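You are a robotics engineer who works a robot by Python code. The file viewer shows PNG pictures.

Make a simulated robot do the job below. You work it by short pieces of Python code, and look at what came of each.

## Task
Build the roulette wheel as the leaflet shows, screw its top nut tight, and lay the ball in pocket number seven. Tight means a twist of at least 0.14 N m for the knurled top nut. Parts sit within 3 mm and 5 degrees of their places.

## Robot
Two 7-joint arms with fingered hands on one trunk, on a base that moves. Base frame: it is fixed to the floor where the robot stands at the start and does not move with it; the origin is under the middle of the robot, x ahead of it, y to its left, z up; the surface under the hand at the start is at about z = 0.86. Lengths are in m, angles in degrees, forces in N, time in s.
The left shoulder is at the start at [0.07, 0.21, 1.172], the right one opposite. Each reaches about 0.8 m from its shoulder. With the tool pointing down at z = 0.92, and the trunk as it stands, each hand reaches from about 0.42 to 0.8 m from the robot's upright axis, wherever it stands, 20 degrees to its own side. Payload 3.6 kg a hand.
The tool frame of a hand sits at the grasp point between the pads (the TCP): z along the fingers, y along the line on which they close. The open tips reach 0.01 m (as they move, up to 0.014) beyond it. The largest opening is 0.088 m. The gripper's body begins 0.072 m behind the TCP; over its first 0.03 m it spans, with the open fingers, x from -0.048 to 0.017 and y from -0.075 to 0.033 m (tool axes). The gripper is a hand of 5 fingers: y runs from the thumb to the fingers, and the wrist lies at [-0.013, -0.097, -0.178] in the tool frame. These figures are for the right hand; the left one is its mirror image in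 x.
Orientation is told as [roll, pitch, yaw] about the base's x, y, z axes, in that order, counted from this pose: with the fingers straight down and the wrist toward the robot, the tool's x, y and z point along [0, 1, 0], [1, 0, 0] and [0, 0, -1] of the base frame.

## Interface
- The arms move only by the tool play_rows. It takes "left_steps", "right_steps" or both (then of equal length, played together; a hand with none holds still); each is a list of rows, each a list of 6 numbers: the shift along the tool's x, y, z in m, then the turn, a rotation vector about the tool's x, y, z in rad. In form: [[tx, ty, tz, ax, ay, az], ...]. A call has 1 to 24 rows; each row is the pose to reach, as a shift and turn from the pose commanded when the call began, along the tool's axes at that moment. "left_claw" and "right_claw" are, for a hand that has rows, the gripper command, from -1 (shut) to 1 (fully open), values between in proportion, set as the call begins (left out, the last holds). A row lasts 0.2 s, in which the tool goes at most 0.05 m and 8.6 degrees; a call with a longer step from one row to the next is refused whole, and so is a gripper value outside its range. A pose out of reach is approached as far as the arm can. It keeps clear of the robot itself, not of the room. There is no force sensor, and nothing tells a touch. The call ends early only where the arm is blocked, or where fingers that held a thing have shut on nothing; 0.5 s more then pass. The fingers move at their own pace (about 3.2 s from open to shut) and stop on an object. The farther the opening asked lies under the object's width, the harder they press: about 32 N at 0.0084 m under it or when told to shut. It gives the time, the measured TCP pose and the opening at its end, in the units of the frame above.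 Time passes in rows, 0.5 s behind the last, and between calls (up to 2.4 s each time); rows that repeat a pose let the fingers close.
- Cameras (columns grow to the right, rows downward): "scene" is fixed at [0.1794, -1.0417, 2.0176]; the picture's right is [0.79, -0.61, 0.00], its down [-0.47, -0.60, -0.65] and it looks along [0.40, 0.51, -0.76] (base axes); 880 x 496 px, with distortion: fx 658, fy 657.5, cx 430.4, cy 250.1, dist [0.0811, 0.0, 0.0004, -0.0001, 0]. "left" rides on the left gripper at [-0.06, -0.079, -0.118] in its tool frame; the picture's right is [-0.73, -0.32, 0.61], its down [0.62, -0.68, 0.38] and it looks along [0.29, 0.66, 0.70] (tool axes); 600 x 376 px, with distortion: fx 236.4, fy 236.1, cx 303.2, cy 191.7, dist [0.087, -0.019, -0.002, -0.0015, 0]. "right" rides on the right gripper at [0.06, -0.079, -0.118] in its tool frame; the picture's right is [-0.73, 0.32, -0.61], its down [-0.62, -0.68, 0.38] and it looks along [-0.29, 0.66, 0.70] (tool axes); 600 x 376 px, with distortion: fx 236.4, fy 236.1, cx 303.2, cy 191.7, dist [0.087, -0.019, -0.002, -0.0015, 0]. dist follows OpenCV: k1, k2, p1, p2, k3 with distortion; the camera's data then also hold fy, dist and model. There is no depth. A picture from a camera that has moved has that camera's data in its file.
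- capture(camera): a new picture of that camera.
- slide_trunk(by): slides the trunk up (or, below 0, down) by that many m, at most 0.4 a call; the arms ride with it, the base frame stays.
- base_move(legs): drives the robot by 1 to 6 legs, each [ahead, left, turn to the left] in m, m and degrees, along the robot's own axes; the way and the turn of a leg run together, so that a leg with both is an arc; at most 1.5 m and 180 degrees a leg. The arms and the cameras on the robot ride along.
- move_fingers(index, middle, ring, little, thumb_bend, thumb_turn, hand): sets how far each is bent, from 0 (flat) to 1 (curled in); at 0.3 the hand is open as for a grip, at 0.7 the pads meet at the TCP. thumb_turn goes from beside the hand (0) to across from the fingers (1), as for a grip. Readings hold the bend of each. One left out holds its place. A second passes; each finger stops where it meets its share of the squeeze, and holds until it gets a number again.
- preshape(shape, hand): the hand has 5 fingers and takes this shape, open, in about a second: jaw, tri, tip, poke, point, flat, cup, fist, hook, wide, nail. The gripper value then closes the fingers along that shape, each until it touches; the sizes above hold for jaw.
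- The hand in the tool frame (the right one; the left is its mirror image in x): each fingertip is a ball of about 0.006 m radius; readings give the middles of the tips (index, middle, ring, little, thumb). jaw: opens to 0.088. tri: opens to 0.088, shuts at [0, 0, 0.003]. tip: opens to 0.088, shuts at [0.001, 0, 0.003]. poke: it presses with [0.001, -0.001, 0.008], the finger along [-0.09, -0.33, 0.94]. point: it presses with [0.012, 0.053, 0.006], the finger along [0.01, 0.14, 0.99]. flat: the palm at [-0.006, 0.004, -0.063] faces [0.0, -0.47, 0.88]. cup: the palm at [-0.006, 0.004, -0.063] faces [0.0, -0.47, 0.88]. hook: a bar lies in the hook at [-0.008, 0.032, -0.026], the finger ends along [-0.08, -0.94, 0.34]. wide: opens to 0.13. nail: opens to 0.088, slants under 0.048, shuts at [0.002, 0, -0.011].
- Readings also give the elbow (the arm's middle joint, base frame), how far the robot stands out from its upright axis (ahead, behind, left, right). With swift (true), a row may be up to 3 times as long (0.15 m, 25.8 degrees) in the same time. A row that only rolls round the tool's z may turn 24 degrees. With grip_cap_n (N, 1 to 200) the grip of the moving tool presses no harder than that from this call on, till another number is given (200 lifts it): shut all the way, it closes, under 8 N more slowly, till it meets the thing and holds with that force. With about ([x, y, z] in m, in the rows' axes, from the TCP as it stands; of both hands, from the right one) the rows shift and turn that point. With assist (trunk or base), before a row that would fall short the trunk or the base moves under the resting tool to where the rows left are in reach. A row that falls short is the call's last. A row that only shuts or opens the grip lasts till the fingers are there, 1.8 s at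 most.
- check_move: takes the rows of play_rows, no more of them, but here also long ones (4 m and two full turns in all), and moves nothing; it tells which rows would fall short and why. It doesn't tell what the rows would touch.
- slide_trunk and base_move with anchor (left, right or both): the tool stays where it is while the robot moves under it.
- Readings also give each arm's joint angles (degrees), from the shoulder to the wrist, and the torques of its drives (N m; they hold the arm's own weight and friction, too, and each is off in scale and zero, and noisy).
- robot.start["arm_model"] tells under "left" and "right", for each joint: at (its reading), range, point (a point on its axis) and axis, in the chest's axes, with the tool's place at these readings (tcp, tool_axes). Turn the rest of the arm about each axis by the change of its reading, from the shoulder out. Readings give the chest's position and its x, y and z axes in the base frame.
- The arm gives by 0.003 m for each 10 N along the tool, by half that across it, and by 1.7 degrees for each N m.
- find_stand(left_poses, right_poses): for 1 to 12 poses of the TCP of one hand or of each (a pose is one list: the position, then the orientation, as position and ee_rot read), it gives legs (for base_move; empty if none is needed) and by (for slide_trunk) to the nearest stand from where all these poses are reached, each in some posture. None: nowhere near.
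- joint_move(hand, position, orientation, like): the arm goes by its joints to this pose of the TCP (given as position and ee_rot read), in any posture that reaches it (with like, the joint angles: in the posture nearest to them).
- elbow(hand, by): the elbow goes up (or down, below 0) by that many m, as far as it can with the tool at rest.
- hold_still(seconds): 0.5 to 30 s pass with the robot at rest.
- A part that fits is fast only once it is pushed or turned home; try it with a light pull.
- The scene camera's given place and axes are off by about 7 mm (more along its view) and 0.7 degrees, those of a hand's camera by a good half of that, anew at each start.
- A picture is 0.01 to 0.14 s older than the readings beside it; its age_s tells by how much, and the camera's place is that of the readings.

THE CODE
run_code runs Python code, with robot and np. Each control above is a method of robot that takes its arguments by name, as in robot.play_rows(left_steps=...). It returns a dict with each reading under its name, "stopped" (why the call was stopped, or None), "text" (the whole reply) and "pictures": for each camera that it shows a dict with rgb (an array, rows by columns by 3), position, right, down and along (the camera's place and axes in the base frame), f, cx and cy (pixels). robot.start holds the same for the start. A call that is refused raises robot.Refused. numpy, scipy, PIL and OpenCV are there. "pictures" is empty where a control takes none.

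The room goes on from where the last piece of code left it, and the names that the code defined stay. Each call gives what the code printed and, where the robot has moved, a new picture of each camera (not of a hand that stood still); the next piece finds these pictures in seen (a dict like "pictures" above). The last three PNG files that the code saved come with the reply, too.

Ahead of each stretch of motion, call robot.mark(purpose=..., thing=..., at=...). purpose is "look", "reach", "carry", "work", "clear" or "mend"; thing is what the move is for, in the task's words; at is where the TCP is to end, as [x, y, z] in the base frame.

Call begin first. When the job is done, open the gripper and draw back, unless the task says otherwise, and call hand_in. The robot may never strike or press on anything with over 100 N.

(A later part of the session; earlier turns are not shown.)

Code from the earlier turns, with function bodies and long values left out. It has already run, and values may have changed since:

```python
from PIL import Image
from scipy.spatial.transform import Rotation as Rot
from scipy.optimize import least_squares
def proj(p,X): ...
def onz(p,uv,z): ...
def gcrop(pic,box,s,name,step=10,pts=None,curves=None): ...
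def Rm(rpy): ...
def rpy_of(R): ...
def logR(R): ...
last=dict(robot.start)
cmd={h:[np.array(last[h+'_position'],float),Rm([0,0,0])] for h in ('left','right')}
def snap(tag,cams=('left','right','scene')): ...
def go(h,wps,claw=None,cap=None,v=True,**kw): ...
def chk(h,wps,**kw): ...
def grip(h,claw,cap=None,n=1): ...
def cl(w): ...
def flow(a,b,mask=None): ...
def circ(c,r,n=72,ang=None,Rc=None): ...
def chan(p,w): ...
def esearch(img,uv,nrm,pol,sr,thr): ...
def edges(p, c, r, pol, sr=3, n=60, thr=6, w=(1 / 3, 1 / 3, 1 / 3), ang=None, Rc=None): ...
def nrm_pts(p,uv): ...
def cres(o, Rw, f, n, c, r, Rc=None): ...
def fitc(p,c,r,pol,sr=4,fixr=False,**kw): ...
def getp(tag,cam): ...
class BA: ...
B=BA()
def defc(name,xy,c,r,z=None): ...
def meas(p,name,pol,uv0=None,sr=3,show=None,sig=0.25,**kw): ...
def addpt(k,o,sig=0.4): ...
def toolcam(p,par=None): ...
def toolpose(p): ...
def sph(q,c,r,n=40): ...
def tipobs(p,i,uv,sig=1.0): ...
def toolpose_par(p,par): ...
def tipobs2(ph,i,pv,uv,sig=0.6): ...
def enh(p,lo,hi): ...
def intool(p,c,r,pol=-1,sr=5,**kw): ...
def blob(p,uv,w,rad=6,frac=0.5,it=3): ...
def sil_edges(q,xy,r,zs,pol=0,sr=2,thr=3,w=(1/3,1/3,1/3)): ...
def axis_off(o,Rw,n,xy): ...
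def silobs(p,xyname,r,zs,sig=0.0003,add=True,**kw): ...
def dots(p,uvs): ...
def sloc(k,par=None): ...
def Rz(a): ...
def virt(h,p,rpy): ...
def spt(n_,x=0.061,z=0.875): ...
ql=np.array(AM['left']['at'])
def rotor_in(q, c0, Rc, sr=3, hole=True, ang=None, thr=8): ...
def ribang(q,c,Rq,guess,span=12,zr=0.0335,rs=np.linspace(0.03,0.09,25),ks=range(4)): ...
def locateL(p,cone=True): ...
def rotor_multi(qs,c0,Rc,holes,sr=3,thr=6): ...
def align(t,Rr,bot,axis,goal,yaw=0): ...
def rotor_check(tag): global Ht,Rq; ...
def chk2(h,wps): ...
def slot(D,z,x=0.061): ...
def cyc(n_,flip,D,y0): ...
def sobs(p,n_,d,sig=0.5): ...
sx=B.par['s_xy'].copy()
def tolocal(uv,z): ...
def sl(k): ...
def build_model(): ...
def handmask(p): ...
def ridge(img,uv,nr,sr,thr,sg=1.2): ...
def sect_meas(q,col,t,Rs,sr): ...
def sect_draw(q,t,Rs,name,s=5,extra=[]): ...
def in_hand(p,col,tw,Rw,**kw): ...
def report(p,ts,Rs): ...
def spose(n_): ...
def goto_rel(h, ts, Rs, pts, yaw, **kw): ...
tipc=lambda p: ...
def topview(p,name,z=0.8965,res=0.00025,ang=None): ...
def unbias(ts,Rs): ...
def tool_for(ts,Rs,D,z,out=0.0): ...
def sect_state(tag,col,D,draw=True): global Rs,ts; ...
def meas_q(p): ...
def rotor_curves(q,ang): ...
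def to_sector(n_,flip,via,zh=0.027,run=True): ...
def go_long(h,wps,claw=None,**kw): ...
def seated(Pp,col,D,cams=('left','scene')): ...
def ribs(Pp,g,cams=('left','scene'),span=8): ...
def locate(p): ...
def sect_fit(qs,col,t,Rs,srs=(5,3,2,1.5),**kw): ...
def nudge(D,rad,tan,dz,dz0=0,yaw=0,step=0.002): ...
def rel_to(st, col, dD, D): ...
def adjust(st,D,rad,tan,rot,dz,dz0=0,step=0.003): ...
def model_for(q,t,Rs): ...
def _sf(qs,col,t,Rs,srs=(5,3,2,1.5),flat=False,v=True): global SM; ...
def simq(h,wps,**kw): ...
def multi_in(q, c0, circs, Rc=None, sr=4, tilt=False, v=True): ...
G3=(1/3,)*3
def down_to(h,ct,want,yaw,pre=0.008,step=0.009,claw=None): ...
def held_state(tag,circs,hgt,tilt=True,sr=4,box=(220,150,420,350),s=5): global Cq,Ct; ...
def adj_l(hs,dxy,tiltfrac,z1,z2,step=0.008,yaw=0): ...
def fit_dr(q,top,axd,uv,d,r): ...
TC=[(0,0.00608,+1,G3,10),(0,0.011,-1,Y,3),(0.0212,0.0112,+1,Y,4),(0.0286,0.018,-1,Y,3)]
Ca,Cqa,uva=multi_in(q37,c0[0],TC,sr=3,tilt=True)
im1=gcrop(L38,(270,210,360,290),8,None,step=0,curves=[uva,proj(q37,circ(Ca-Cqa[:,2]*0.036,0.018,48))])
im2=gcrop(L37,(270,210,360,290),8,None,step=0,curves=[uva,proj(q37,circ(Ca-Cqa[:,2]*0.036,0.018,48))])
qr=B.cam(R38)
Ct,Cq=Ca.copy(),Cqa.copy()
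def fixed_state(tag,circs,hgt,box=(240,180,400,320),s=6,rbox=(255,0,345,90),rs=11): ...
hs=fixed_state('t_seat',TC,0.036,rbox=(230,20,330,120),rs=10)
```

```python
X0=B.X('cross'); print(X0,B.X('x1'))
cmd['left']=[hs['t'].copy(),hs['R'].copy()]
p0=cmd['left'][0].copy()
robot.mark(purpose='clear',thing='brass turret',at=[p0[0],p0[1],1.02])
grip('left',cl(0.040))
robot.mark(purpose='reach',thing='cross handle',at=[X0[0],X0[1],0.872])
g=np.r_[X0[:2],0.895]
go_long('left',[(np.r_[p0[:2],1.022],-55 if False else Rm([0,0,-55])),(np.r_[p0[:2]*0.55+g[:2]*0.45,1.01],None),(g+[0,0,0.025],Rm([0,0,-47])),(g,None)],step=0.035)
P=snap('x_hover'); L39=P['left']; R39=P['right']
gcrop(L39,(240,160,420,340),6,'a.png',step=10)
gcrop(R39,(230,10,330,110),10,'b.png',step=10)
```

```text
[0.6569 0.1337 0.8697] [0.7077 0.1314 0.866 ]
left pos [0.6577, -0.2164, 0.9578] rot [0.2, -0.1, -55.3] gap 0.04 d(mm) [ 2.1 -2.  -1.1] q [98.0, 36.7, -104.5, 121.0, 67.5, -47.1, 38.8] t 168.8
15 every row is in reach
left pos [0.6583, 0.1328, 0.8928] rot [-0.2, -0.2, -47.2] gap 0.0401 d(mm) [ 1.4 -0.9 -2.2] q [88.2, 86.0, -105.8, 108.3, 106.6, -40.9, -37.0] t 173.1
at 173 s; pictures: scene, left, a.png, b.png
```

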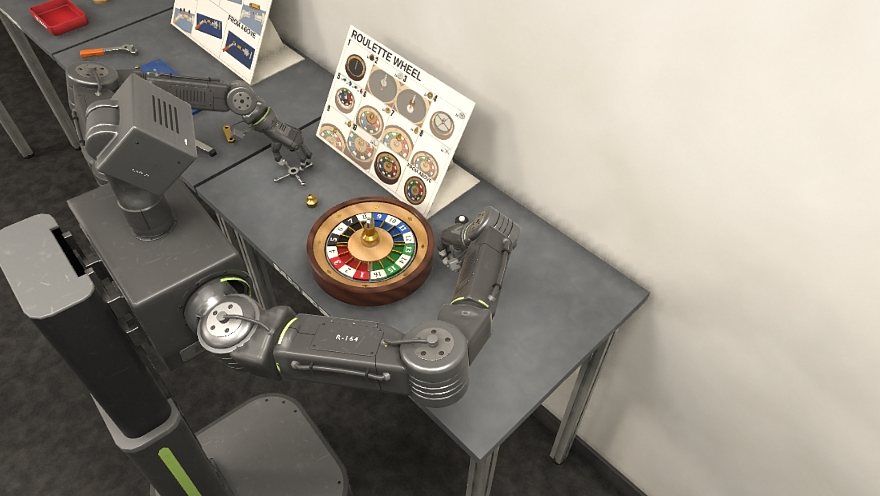

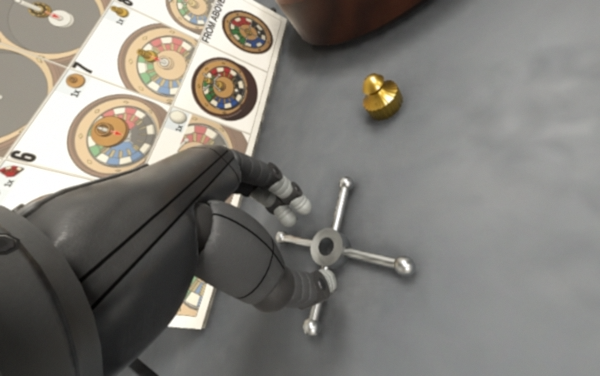

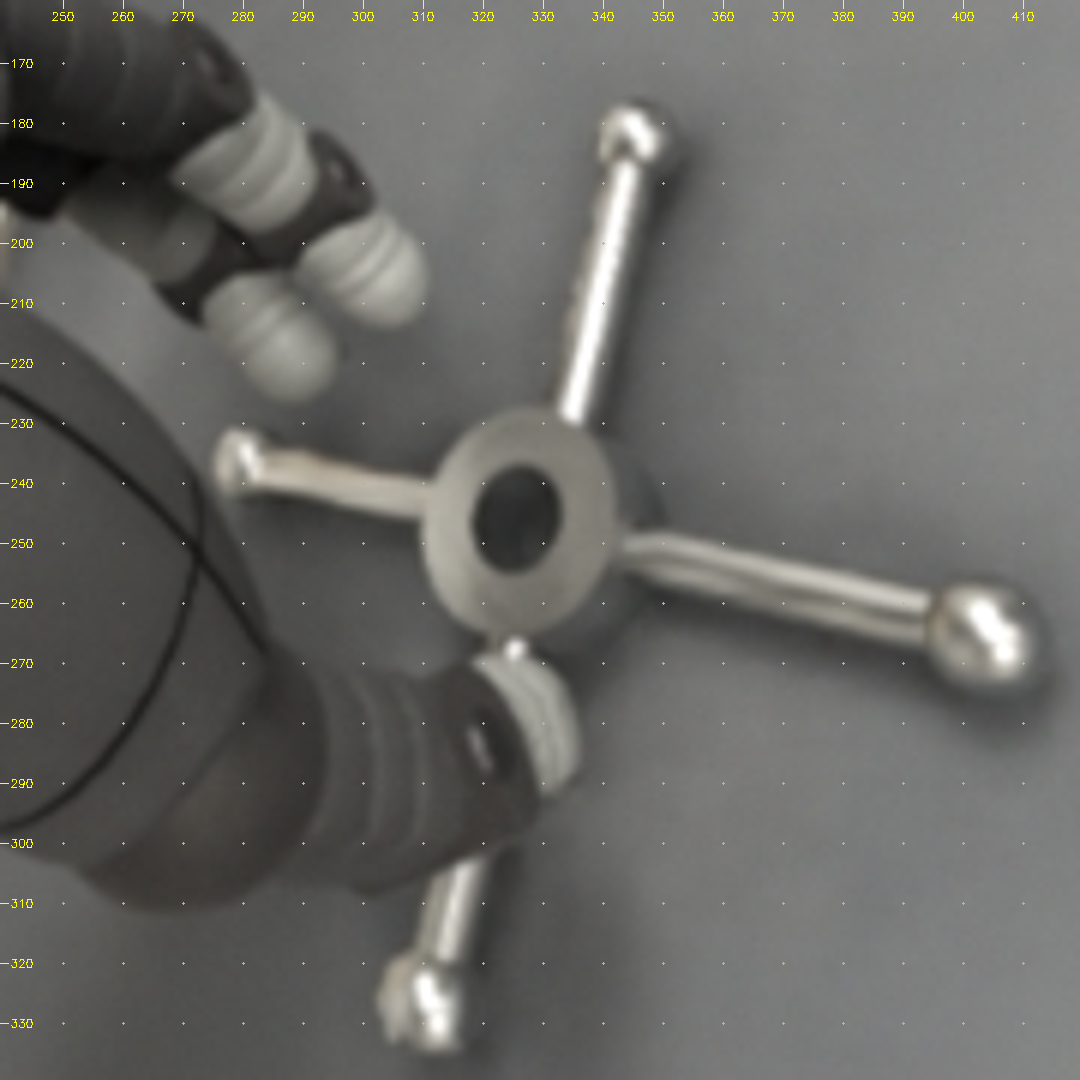

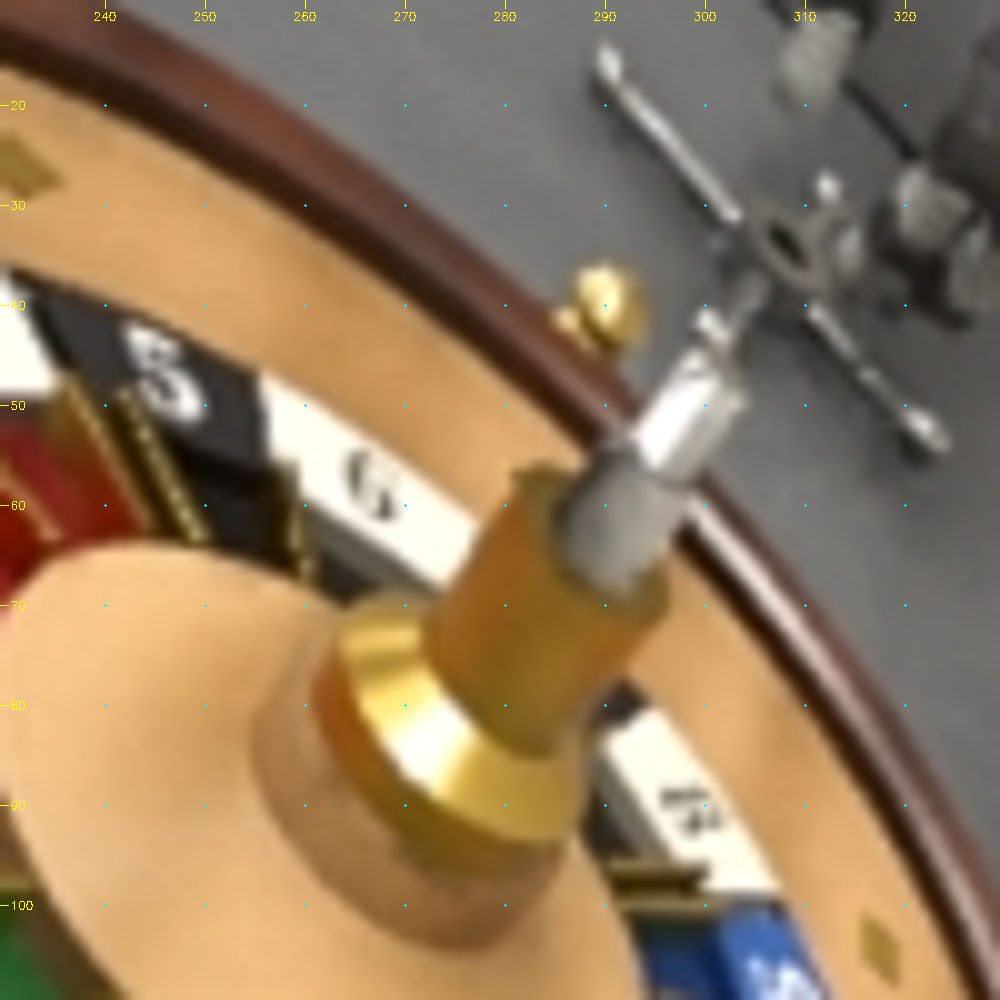

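```python
q39=toolcam(L39); t39,R39m=toolpose(L39); print(t39,rpy_of(R39m), R39m.T@(X0-t39))
for d in(0.022,0.024,0.026):
    c=onz(q39,(325.4,245.8),d)[0]
    c1,r1,uv1,s1=fitc(q39,c,0.006,+1,3); c2,r2,uv2,s2=fitc(q39,c,0.013,-1,2,thr=3)
    print(d,(c1*1000).round(2),round(r1*1000,2),len(uv1),s1.round(2),(c2*1000).round(2),round(r2*1000,2),len(uv2),s2.round(2))
ends=[(345.5,182.6),(403.5,265.5),(309.8,326.5),(279.5,236.6)]
for d in(0.027,0.029,0.031):
    e=onz(q39,ends,d); print(d,(e.mean(0)*1000).round(1),[(round(np.hypot(*(x-e.mean(0))[:2])*1000,1),round(np.degrees(np.arctan2(*(x-e.mean(0))[1::-1])),1)) for x in e])
c=onz(q39,(325.4,245.8),0.024)[0]; c2,r2,uv2,s2=fitc(q39,c,0.013,-1,2,thr=3)
gcrop(L39,(295,215,365,285),14,'a.png',step=10,curves=[uv1,uv2,proj(q39,circ(c2+[0,0,0.011],r2,48))])
print(B.par.keys() if len(B.par)<80 else [k for k in B.par if not k.startswith('p')][:120])
```

```text
[0.6574 0.1336 0.8912] [ -0.1263  -0.1198 -47.1588] [-0.0002 -0.0005  0.0216]
0.022 [-1.    0.78 22.  ] 6.2 60 0.07 [-0.94  0.81 22.  ] 13.21 51 0.14
0.024 [-0.12  1.92 24.  ] 6.29 60 0.07 [-0.06  1.95 24.  ] 13.41 51 0.14
0.026 [ 0.76  3.05 26.  ] 6.38 60 0.07 [ 0.82  3.09 26.  ] 13.6 51 0.14
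0.027 [-0.4  0.9 27. ] [(np.float64(50.7), np.float64(135.9)), (np.float64(51.1), np.float64(-135.0)), (np.float64(50.7), np.float64(-45.0)), (np.float64(51.9), np.float64(45.0))]
0.029 [ 0.4  2.  29. ] [(np.float64(51.4), np.float64(135.9)), (np.float64(51.9), np.float64(-135.0)), (np.float64(51.4), np.float64(-45.0)), (np.float64(52.6), np.float64(45.0))]
0.031 [ 1.3  3.1 31. ] [(np.float64(52.1), np.float64(135.9)), (np.float64(52.6), np.float64(-135.0)), (np.float64(52.1), np.float64(-45.0)), (np.float64(53.3), np.float64(45.0))]
['m_scene', 'm_left', 'm_right', 'w_xy', 'wo_z', 'wo_r', 'wi_r', 'b_xy', 'bo_z', 'bo_r', 'bi_r', 'c_xy', 'ci_z', 'ci_r', 'co_z', 'co_r', 's_xy', 'tri_z', 'tri_r', 'tro_z', 'tro_r', 'n_left_w_hover', 'n_left_start', 'n_right_start', 'sp_top', 'sp_base', 'ball', 'tur_top', 'cross', 'd0', 'd1', 'd2', 'd3', 'd4', 'd5', 'd6', 'd7', 'x1', 'n_left_w_low', 'n_left_w_lift', 'n_left_w_over', 'n_right_w_over', 'w5_xy', 'w5_z', 'n_left_w_tip', 'n_left_w_sh', 'n_left_w_dn', 'n_left_w_rel', 'n_left_b_hover', 'n_left_b_over', 'n_left_b_tip', 'n_left_b_dn', 'n_left_b_rel', 'qO0', 'qO1', 'qO2', 'qI0', 'qI1', 'qI2', 'qF0', 'qF1', 'qF2', 'qP0', 'qz', 'r_xy', 'hub_z', 'hub_r', 'rim_z', 'rim_r', 'rib0', 'rib1', 'rib2', 'rib3', 'hubi_r', 'n_right_r_hover', 'n_left_r_hover', 'n_left_r_over', 'n_right_r_over', 'n_left_r_tip', 'n_left_r_mid', 'n_left_r_dn', 'n_left_r_rel', 'n_right_r_rel', 'n_right_g_hover', 'n_left_g_lift', 'n_right_g_over', 'n_left_g_over', 'n_right_g_in', 'n_left_g_in', 'n_right_g_in2', 'n_left_g_in2', 'n_right_g_rel', 'n_left_bl_low', 'n_right_bl_over', 'n_left_bl_over', 'hubS_z', 'rimS_z', 'n_right_bl_over2', 'n_left_bl_over2', 'n_right_bl_in', 'n_left_bl_in', 'n_right_bl_in2', 'n_left_bl_in2', 'n_right_bl_up', 'n_left_bl_up', 'n_right_bl_in3',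 'n_left_bl_in3', 'n_right_bl_rel', 'n_left_bk_low', 'n_right_bk_over', 'n_left_bk_over', 'n_right_bk_over2', 'n_left_bk_over2', 'n_right_bk_over3', 'n_left_bk_over3', 'n_right_bk_low2', 'n_left_bk_low2', 'n_right_bk_in', 'n_left_bk_in', 'n_right_bk_rel']
at 173 s; pictures: a.png
```

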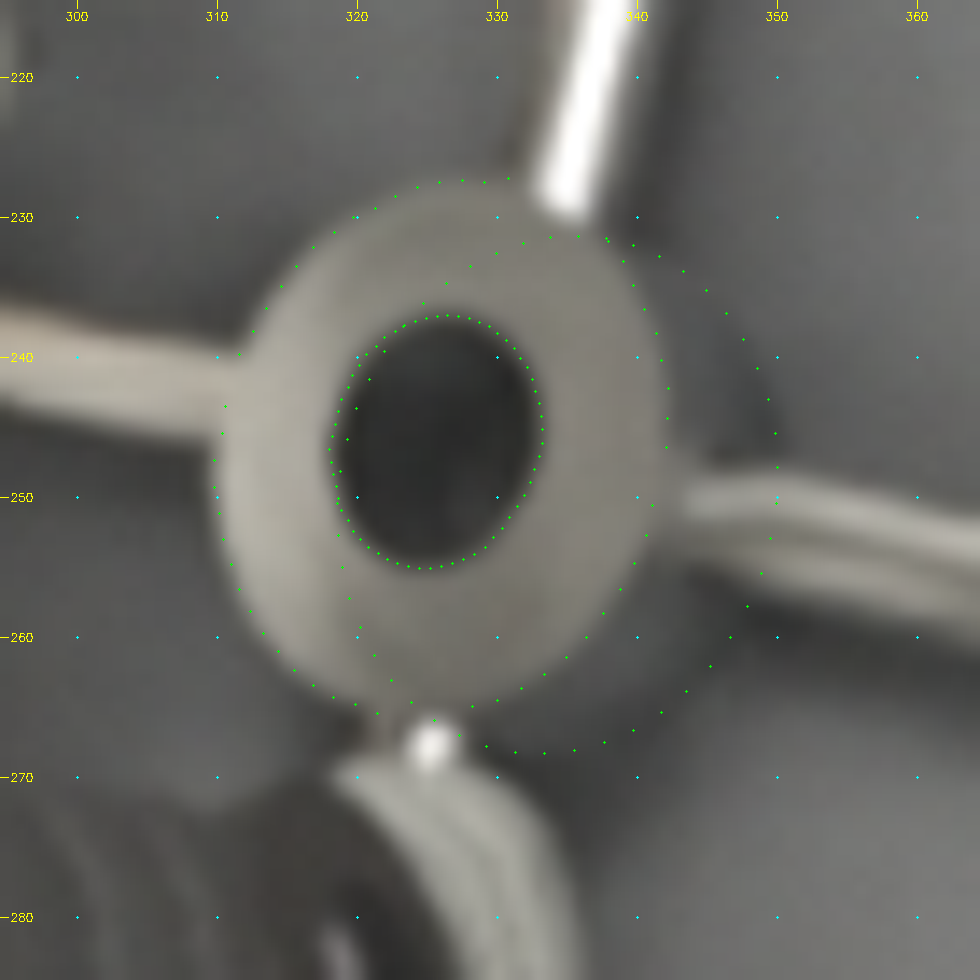

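```python
c=onz(q39,(325.4,245.8),0.0205)[0]; cx_,r2,uv2,s2=fitc(q39,c,0.013,-1,2,thr=3); print(cx_,r2)
cmd['left']=[t39.copy(),R39m.copy()]
down_to('left',cx_,[0.0015,-0.0005,0.0012],-47,pre=0.008)
grip('left',-1,cap=10)
P=snap('x_grip',['left']); L40=P['left']
gcrop(L40,(240,160,420,340),6,'a.png',step=10,curves=[proj(toolcam(L40),circ(np.array([0.0015,-0.0005,0.0012]),0.013,36))])
print(last['left_joint torques'])
```

```text
[-0.0016 -0.      0.0205] 0.013070888046580046
[7.24, -0.57, 5.75, 0.64, 0.29, 0.46, 0.27]
left pos [0.6567, 0.1313, 0.8723] rot [-0.2, -0.2, -47.2] gap 0.0401 d(mm) [1.3 0.2 0.4] q [85.8, 85.1, -106.8, 107.6, 106.5, -37.7, -38.2] t 174.3
[6.74, -0.12, 5.37, 0.65, 0.37, 0.49, 0.21]
left pos [0.6567, 0.1311, 0.8727] rot [-0.2, -0.3, -47.2] gap 0.0191 d(mm) [ 1.3 -0.   0.8] q [85.8, 85.1, -106.8, 107.6, 106.5, -37.6, -38.2] t 176.0
[6.55, 0.09, 4.95, 0.6, 0.26, 0.32, 0.24]
at 176 s; pictures: scene, left, a.png
```

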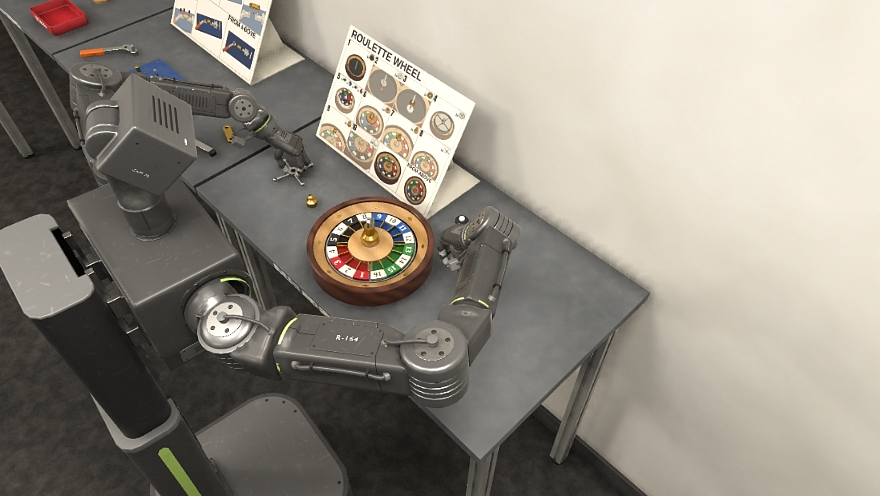

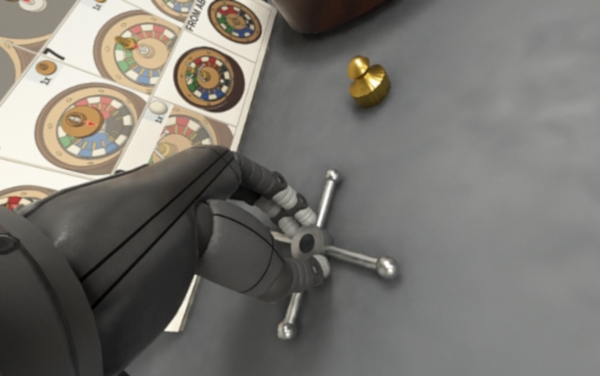

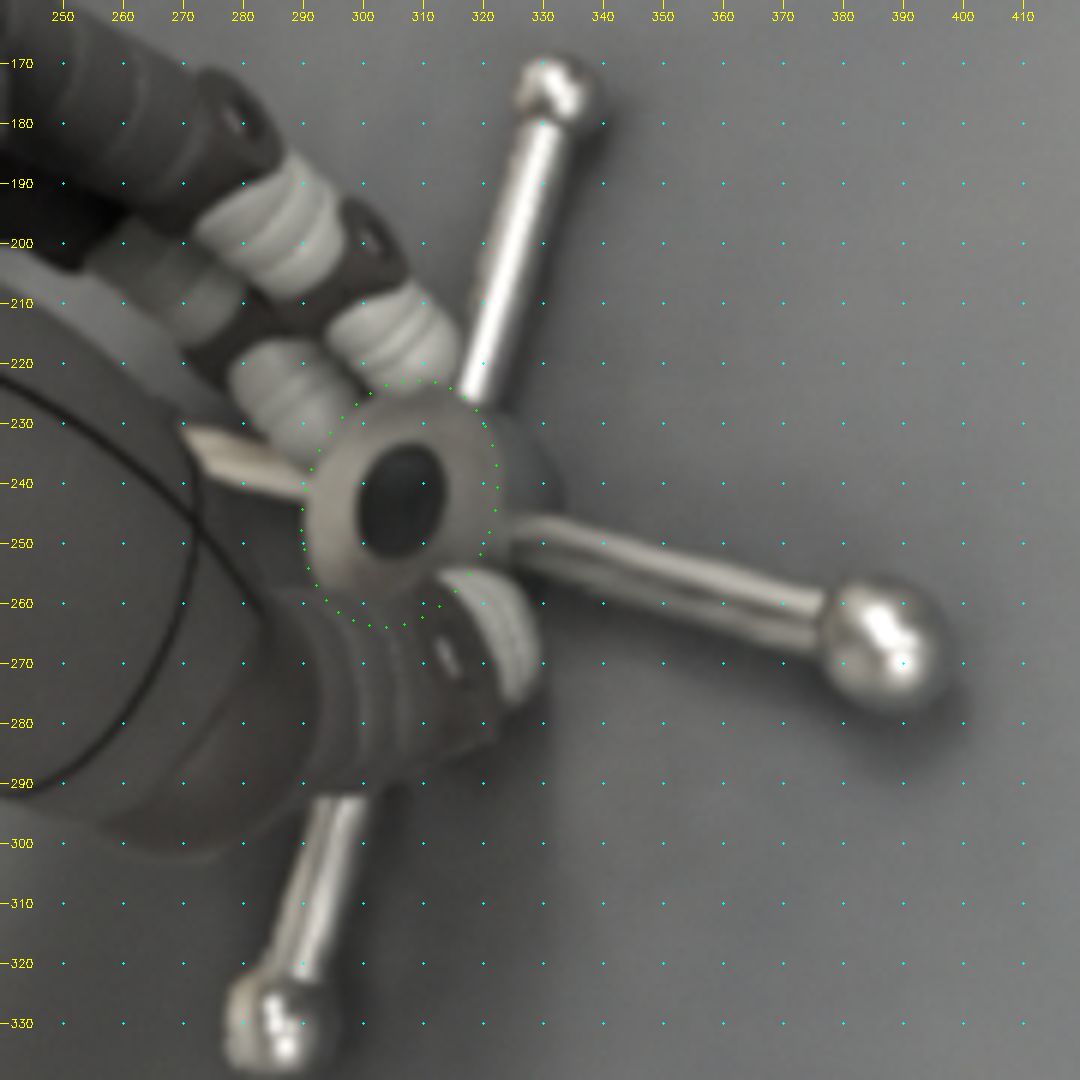

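```python
q40=toolcam(L40)
XC=[(0,0.00612,+1,G3,10),(0,0.01305,-1,G3,3)]
Ct,Cq,uv=multi_in(q40,np.array([0.0015,-0.0005,0.0015]),XC,sr=2.5,tilt=False)
ends40=[(332.6,175.6),(387.3,266.6),(285.8,329.8)]
e=onz(q40,ends40,Ct[2]+0.0055); print([(round(np.hypot(*(x-Ct)[:2])*1000,1),round(np.degrees(np.arctan2(*(x-Ct)[1::-1])),1)) for x in e])
Rg=Rm([0,0,-81]); g=np.r_[sx,0.9924+0.011+0.004]-Rg@Ct; print(g)
p0=cmd['left'][0].copy()
robot.mark(purpose='carry',thing='cross handle',at=[g[0],g[1],0.979])
go_long('left',[(p0+[0,0,0.012],None),(p0+[0,0,0.05],None),(np.r_[p0[:2]*0.65+g[:2]*0.35,1.015],Rm([0,0,-60])),(g+[0,0,0.018],Rg),(g,None)],step=0.03)
hs=held_state('x_over',XC,0.011,tilt=False,sr=3,box=(240,160,420,340),s=5)
```

```text
top (mm) [ 1.   -1.1   1.21] axis [-0.  0. -1.] [27, 11] 38 0.1
[(np.float64(49.5), np.float64(137.8)), (np.float64(50.2), np.float64(-133.1)), (np.float64(50.5), np.float64(-42.4))]
[ 0.6569 -0.2142  1.0086]
17 every row is in reach
left pos [0.6608, -0.2174, 1.011] rot [0.0, -0.2, -81.0] gap 0.0191 d(mm) [ 3.9 -3.2  2.4] q [101.6, 36.9, -99.3, 111.7, 103.6, -47.6, -10.1] t 180.0
located [ 0.6588 -0.2155  1.0107] [  0.05  -0.14 -80.79] vs cmd [ 1.9 -1.3  2.1] 64 0.14
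top (mm) [-0.04 -1.59 -0.24] axis [-0.  0. -1.] [20, 7] 26 0.23
top off [ 0.79 -0.98] bottom off [ 0.81 -1.01] top z 1.0109 axis [-0.0013  0.0022  1.    ]
located [ 0.7196 -0.4215  0.9995] [-0.07  0.13 85.25] vs cmd [-0.4 -1.5 -0.5] 96 0.2
at 180 s; pictures: scene, left, a.png, b.png
```

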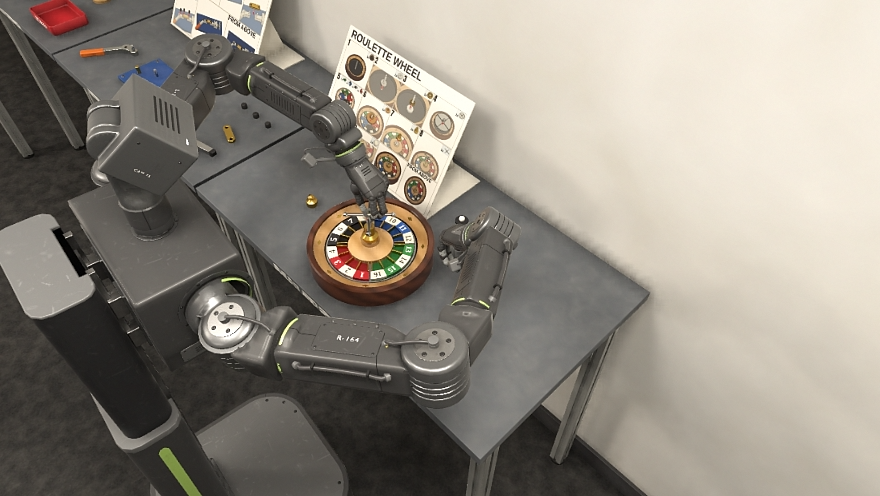

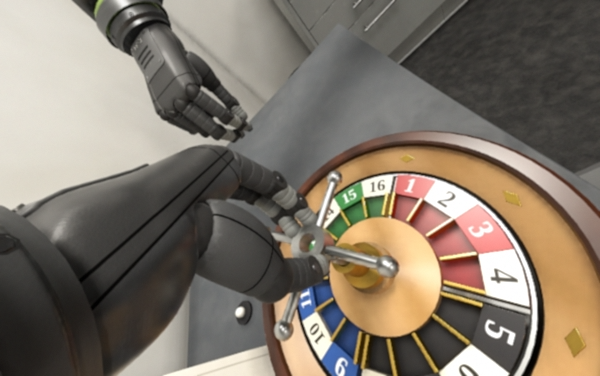

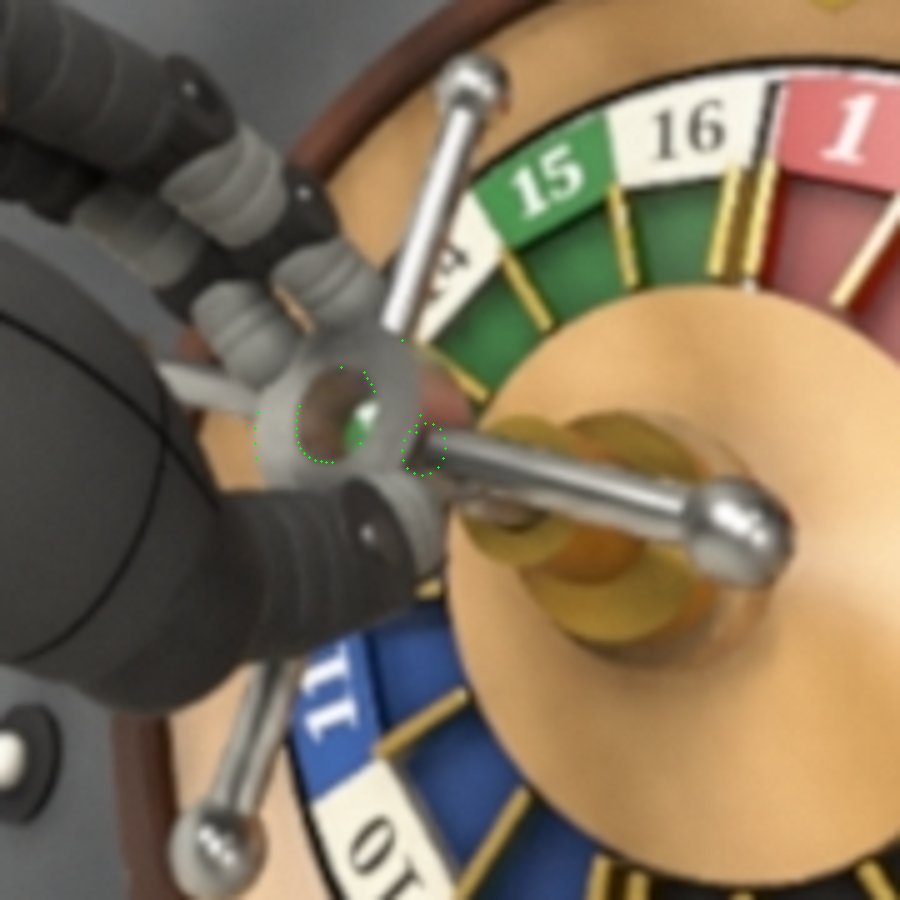

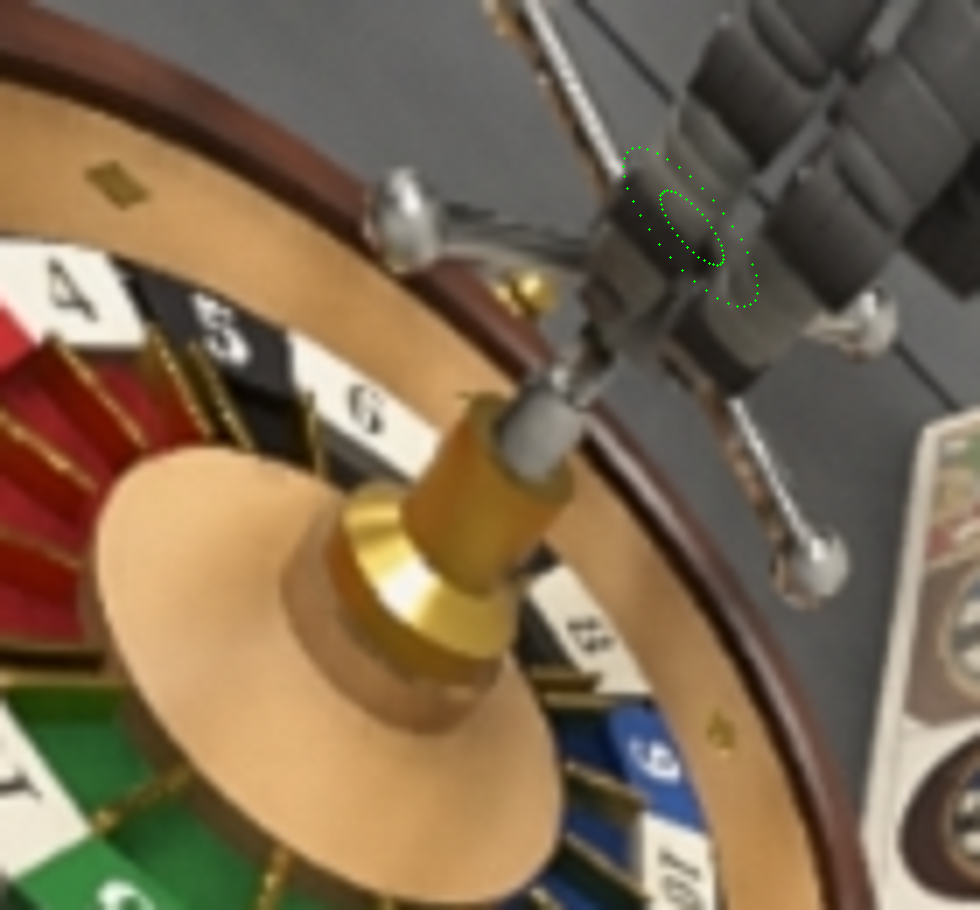

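```python
L41=hs['P']['left']; R41=hs['P']['right']
im1=gcrop(L41,(270,160,410,345),5,None,step=10); im2=gcrop(R41,(260,0,352.5,92.5),10,None,step=10)
Image.fromarray(np.hstack([im1,im2])).save('a.png')
def cross_fit(obs,x0):
    def pts(x):
        Rq=Rot.from_rotvec([x[3],x[4],0]).as_matrix()@Rz(x[5]); return np.array([x[:3]+Rq@np.array([0.05*np.cos(k*np.pi/2),0.05*np.sin(k*np.pi/2),0]) for k in range(4)]+[x[:3]+Rq[:,2]*0.0055])
    def f(x):
        p=pts(x); return np.concatenate([proj(q,p[k:k+1])[0]-np.array(uv) for q,k,uv in obs])
    so=least_squares(f,x0,x_scale=[1e-3]*3+[1e-2]*3); x=so.x
    print('centre off',((x[:2]-sx)*1000).round(2),'z',x[2].round(4),'axis',Rot.from_rotvec([x[3],x[4],0]).as_matrix()[:,2],'ang',np.degrees(x[5]).round(1),'res',so.fun.round(1)); return x
ql,qr=B.cam(L41),B.cam(R41)
x0=np.r_[sx,1.005,0,0,np.radians(54)]
for k in range(4):
    p=np.r_[sx+0.05*np.array([np.cos(np.radians(54+90*k)),np.sin(np.radians(54+90*k))]),1.005]; print(k,proj(ql,[p])[0],proj(qr,[p])[0])
```

```text
Traceback (most recent call last):
  File "code108", line 2, in <module>
    im1=gcrop(L41,(270,160,410,345),5,None,step=10); im2=gcrop(R41,(260,0,352.5,92.5),10,None,step=10)
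                                                         ~~~~~^^^^^^^^^^^^^^^^^^^^^^^^^^^^^^^^^^^^^^^^
  File "code2", line 42, in gcrop
    for u in range((x0//step+1)*step,x1,step):
             ~~~~~^^^^^^^^^^^^^^^^^^^^^^^^^^^
TypeError: 'float' object cannot be interpreted as an integer
at 180 s; pictures: none, as the robot has not moved
```

```python
im1=gcrop(L41,(270,160,410,346),5,None,step=10); im2=gcrop(R41,(260,0,353,93),10,None,step=10)
Image.fromarray(np.hstack([im1,im2])).save('a.png')
def cross_pts(x):
    Rq=Rot.from_rotvec([x[3],x[4],0]).as_matrix()@Rz(x[5]); return np.array([x[:3]+Rq@np.array([0.05*np.cos(k*np.pi/2),0.05*np.sin(k*np.pi/2),0]) for k in range(4)]+[x[:3]+Rq[:,2]*0.0055])
def cross_fit(obs,x0):
    def f(x):
        p=cross_pts(x); return np.concatenate([proj(q,p[k:k+1])[0]-np.array(uv) for q,k,uv in obs])
    so=least_squares(f,x0,x_scale=[1e-3]*3+[1e-2]*3); x=so.x
    print('centre off',((x[:2]-sx)*1000).round(2),'z',x[2].round(4),'axis',Rot.from_rotvec([x[3],x[4],0]).as_matrix()[:,2],'ang',np.degrees(x[5]).round(1),'res',so.fun.round(1)); return x
ql,qr=B.cam(L41),B.cam(R41)
x0=np.r_[sx,1.005,0,0,np.radians(54)]
print(proj(ql,cross_pts(x0)),proj(qr,cross_pts(x0)))
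```

```text
[[290.2035 332.1074]
 [391.3997 264.115 ]
 [332.1495 174.2735]
 [264.0365 233.5423]
 [307.9914 243.0978]] [[335.4615  44.3987]
 [288.0574  -5.5379]
 [274.8552  24.48  ]
 [330.926   77.3514]
 [312.7518  31.4278]]
at 180 s; pictures: a.png
```

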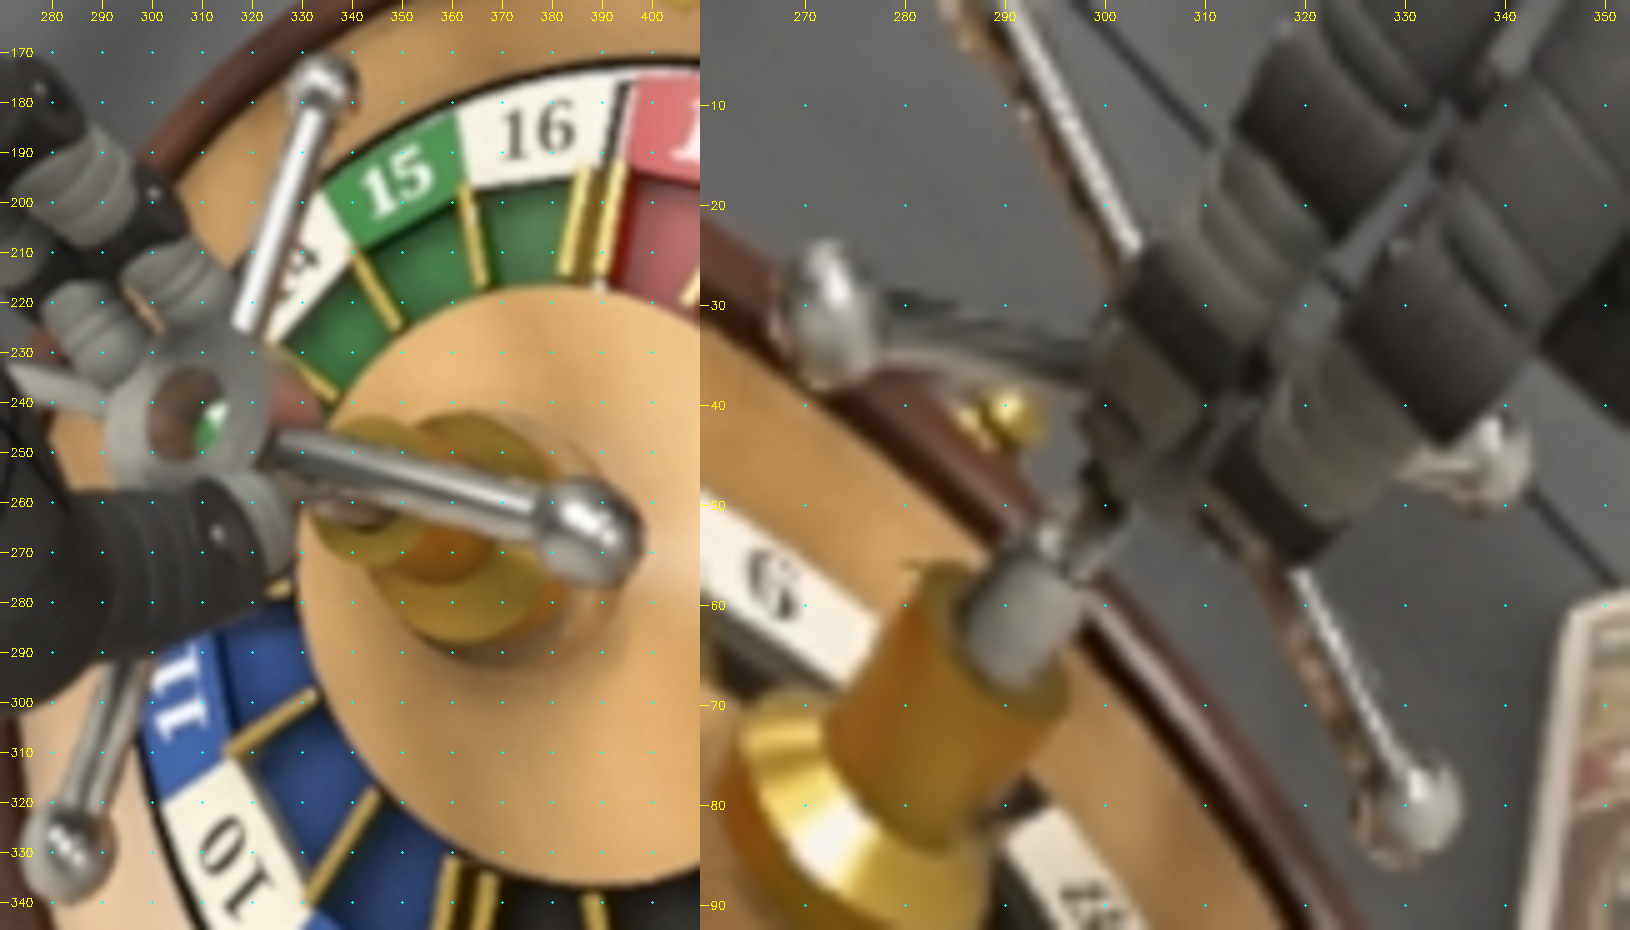

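```python
obsL=[(0,(283.3,330.3)),(1,(387.3,266.4)),(2,(334.2,177.4)),(4,(306.6,242.8))]
xx=cross_fit([(ql,k,uv) for k,uv in obsL]+[(qr,0,(337.8,45.9)),(qr,2,(272.2,31.2)),(qr,3,(330.3,80.9))],x0)
```

```text
centre off [ 2.18 -1.23] z 1.0033 axis [-0.0413 -0.0586  0.9974] ang 52.7 res [ 0.3 -0.5 -0.2 -0.1  0.2  0.7  0.1  0.1  0.2 -0.1  0.7 -0.2  0.  -0.3]
at 180 s; pictures: none, as the robot has not moved
```

```python
axx=Rot.from_rotvec([xx[3],xx[4],0]).as_matrix()[:,2]
hs.update(ax=axx,top=xx[:3]+axx*0.0055,bot=xx[:3]-axx*0.0055)
Ct=hs['R'].T@(hs['top']-hs['t']); Cq=hs['R'].T@Rot.from_rotvec([xx[3],xx[4],0]).as_matrix()
Xtool=(cross_pts(xx)-hs['t'])@hs['R']
adj_l(hs,[-2.2,1.2],1.0,-0.002,-0.015,step=0.006,yaw=1.0)
hs=fixed_state('x_on',XC,0.011,box=(250,160,420,346),s=5,rbox=(250,0,353,103),rs=9)
Xw=hs['t']+Xtool@hs['R'].T
gcrop(hs['P']['left'],(250,160,420,346),5,'a.png',step=10,pts=proj(B.cam(hs['P']['left']),Xw))
gcrop(hs['P']['right'],(250,0,353,103),9,'b.png',step=10,pts=proj(B.cam(hs['P']['right']),Xw))
```

```text
[12.98, -0.42, 6.41, -0.28, 0.17, 0.66, 0.27]
left pos [0.6571, -0.2132, 0.9968] rot [-2.9, -2.7, -79.7] gap 0.0191 d(mm) [ 2.1 -0.7  3.1] q [98.0, 39.0, -99.0, 111.9, 104.4, -45.1, -11.6] t 182.0
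[13.0, -0.29, 6.07, 0.21, 0.18, 0.7, 0.2]
located [ 0.6564 -0.2122  0.9952] [ -2.97  -2.73 -79.59] vs cmd [1.4 0.3 1.5] 62 0.19
top off [-0.49  1.58] bottom off [-0.53  1.63] top z 0.9932 axis [ 0.0036 -0.0054  1.    ]
located [ 0.7196 -0.4215  0.9994] [-0.05  0.12 85.26] vs cmd [-0.4 -1.5 -0.6] 102 0.21
at 182 s; pictures: scene, left, a.png, b.png
```

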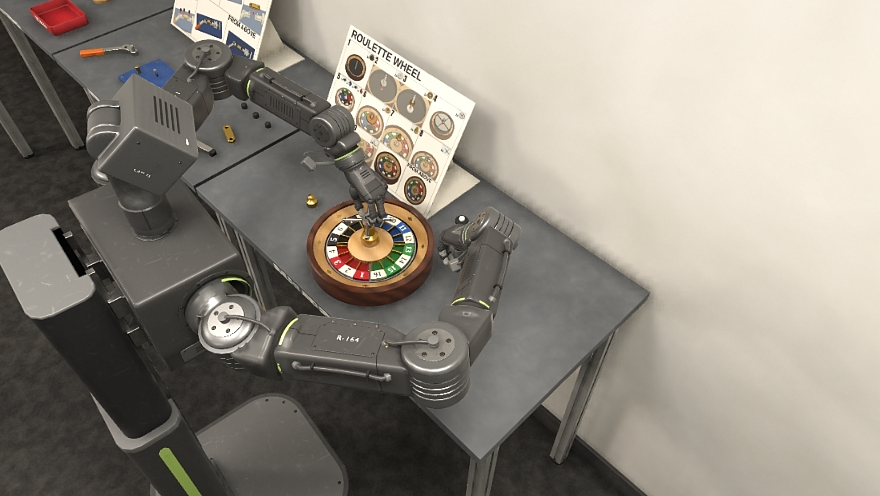

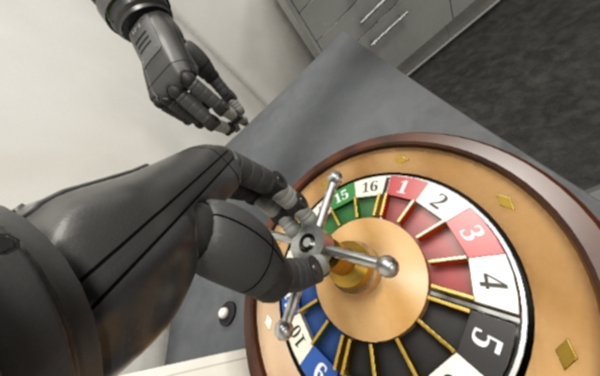

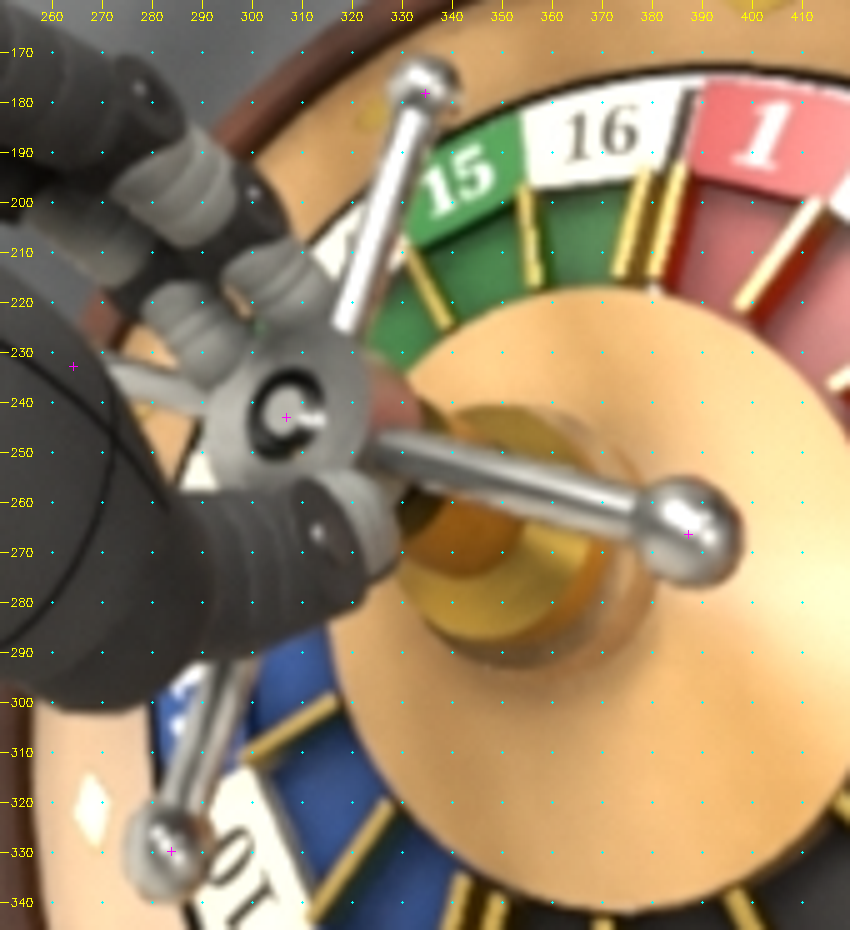

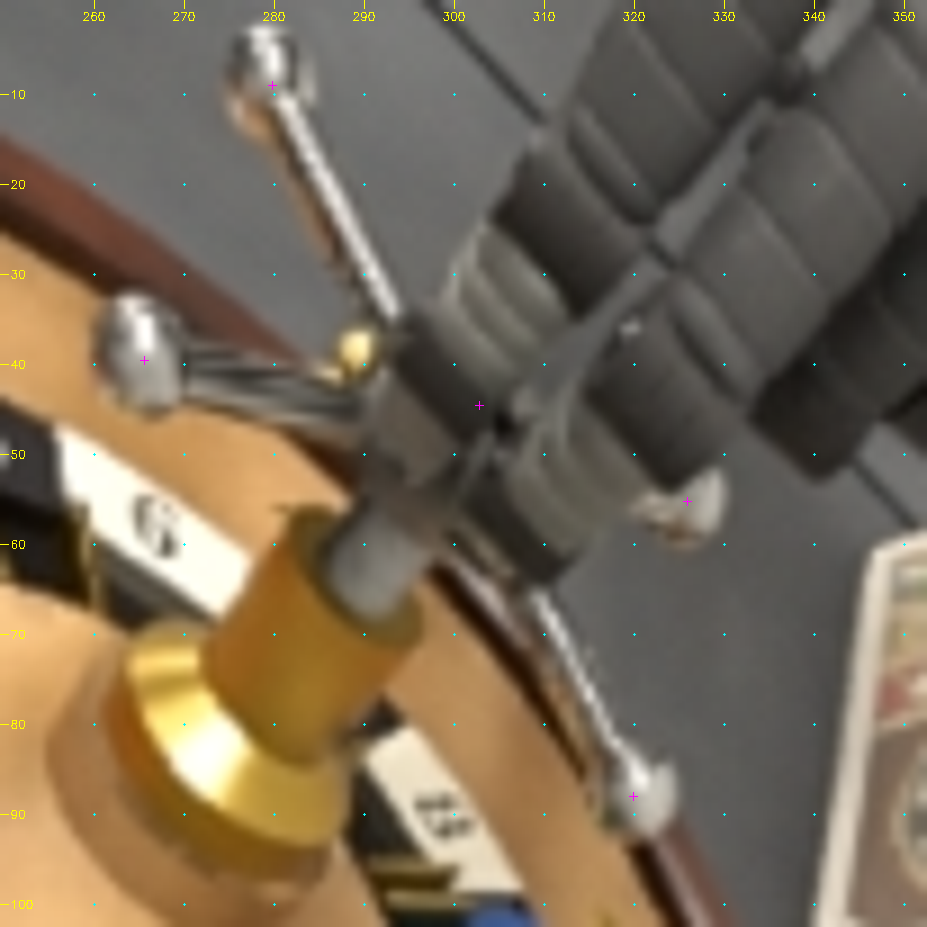

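```python
adj_l(hs,[0.4,-1.2],0,-0.002,-0.0168,step=0.005)
hs=fixed_state('x_seat',XC,0.011,box=(250,160,420,346),s=5,rbox=(250,0,353,103),rs=9)
Xw=hs['t']+Xtool@hs['R'].T
gcrop(hs['P']['left'],(250,160,420,346),5,'a.png',step=10,pts=proj(B.cam(hs['P']['left']),Xw))
gcrop(hs['P']['right'],(240,5,343,108),9,'b.png',step=10,pts=proj(B.cam(hs['P']['right']),Xw))
```

```text
[13.0, -0.29, 6.07, 0.21, 0.18, 0.7, 0.2]
left pos [0.6571, -0.2158, 0.9804] rot [-2.9, -2.9, -79.7] gap 0.0204 d(mm) [ 1.7 -2.1  3.5] q [96.3, 38.7, -99.9, 111.8, 102.4, -43.6, -11.3] t 183.3
[11.13, -1.69, 4.5, 0.62, 0.36, 0.21, 0.25]
located [ 0.6557 -0.2137  0.9798] [ -2.82  -2.88 -79.68] vs cmd [0.3 0.1 2.9] 58 0.16
top off [-1.23  0.14] bottom off [-1.24  0.18] top z 0.9778 axis [ 0.0006 -0.0033  1.    ]
located [ 0.7195 -0.4213  0.9996] [-0.08  0.14 85.26] vs cmd [-0.5 -1.3 -0.4] 95 0.2
at 183 s; pictures: scene, left, a.png, b.png
```

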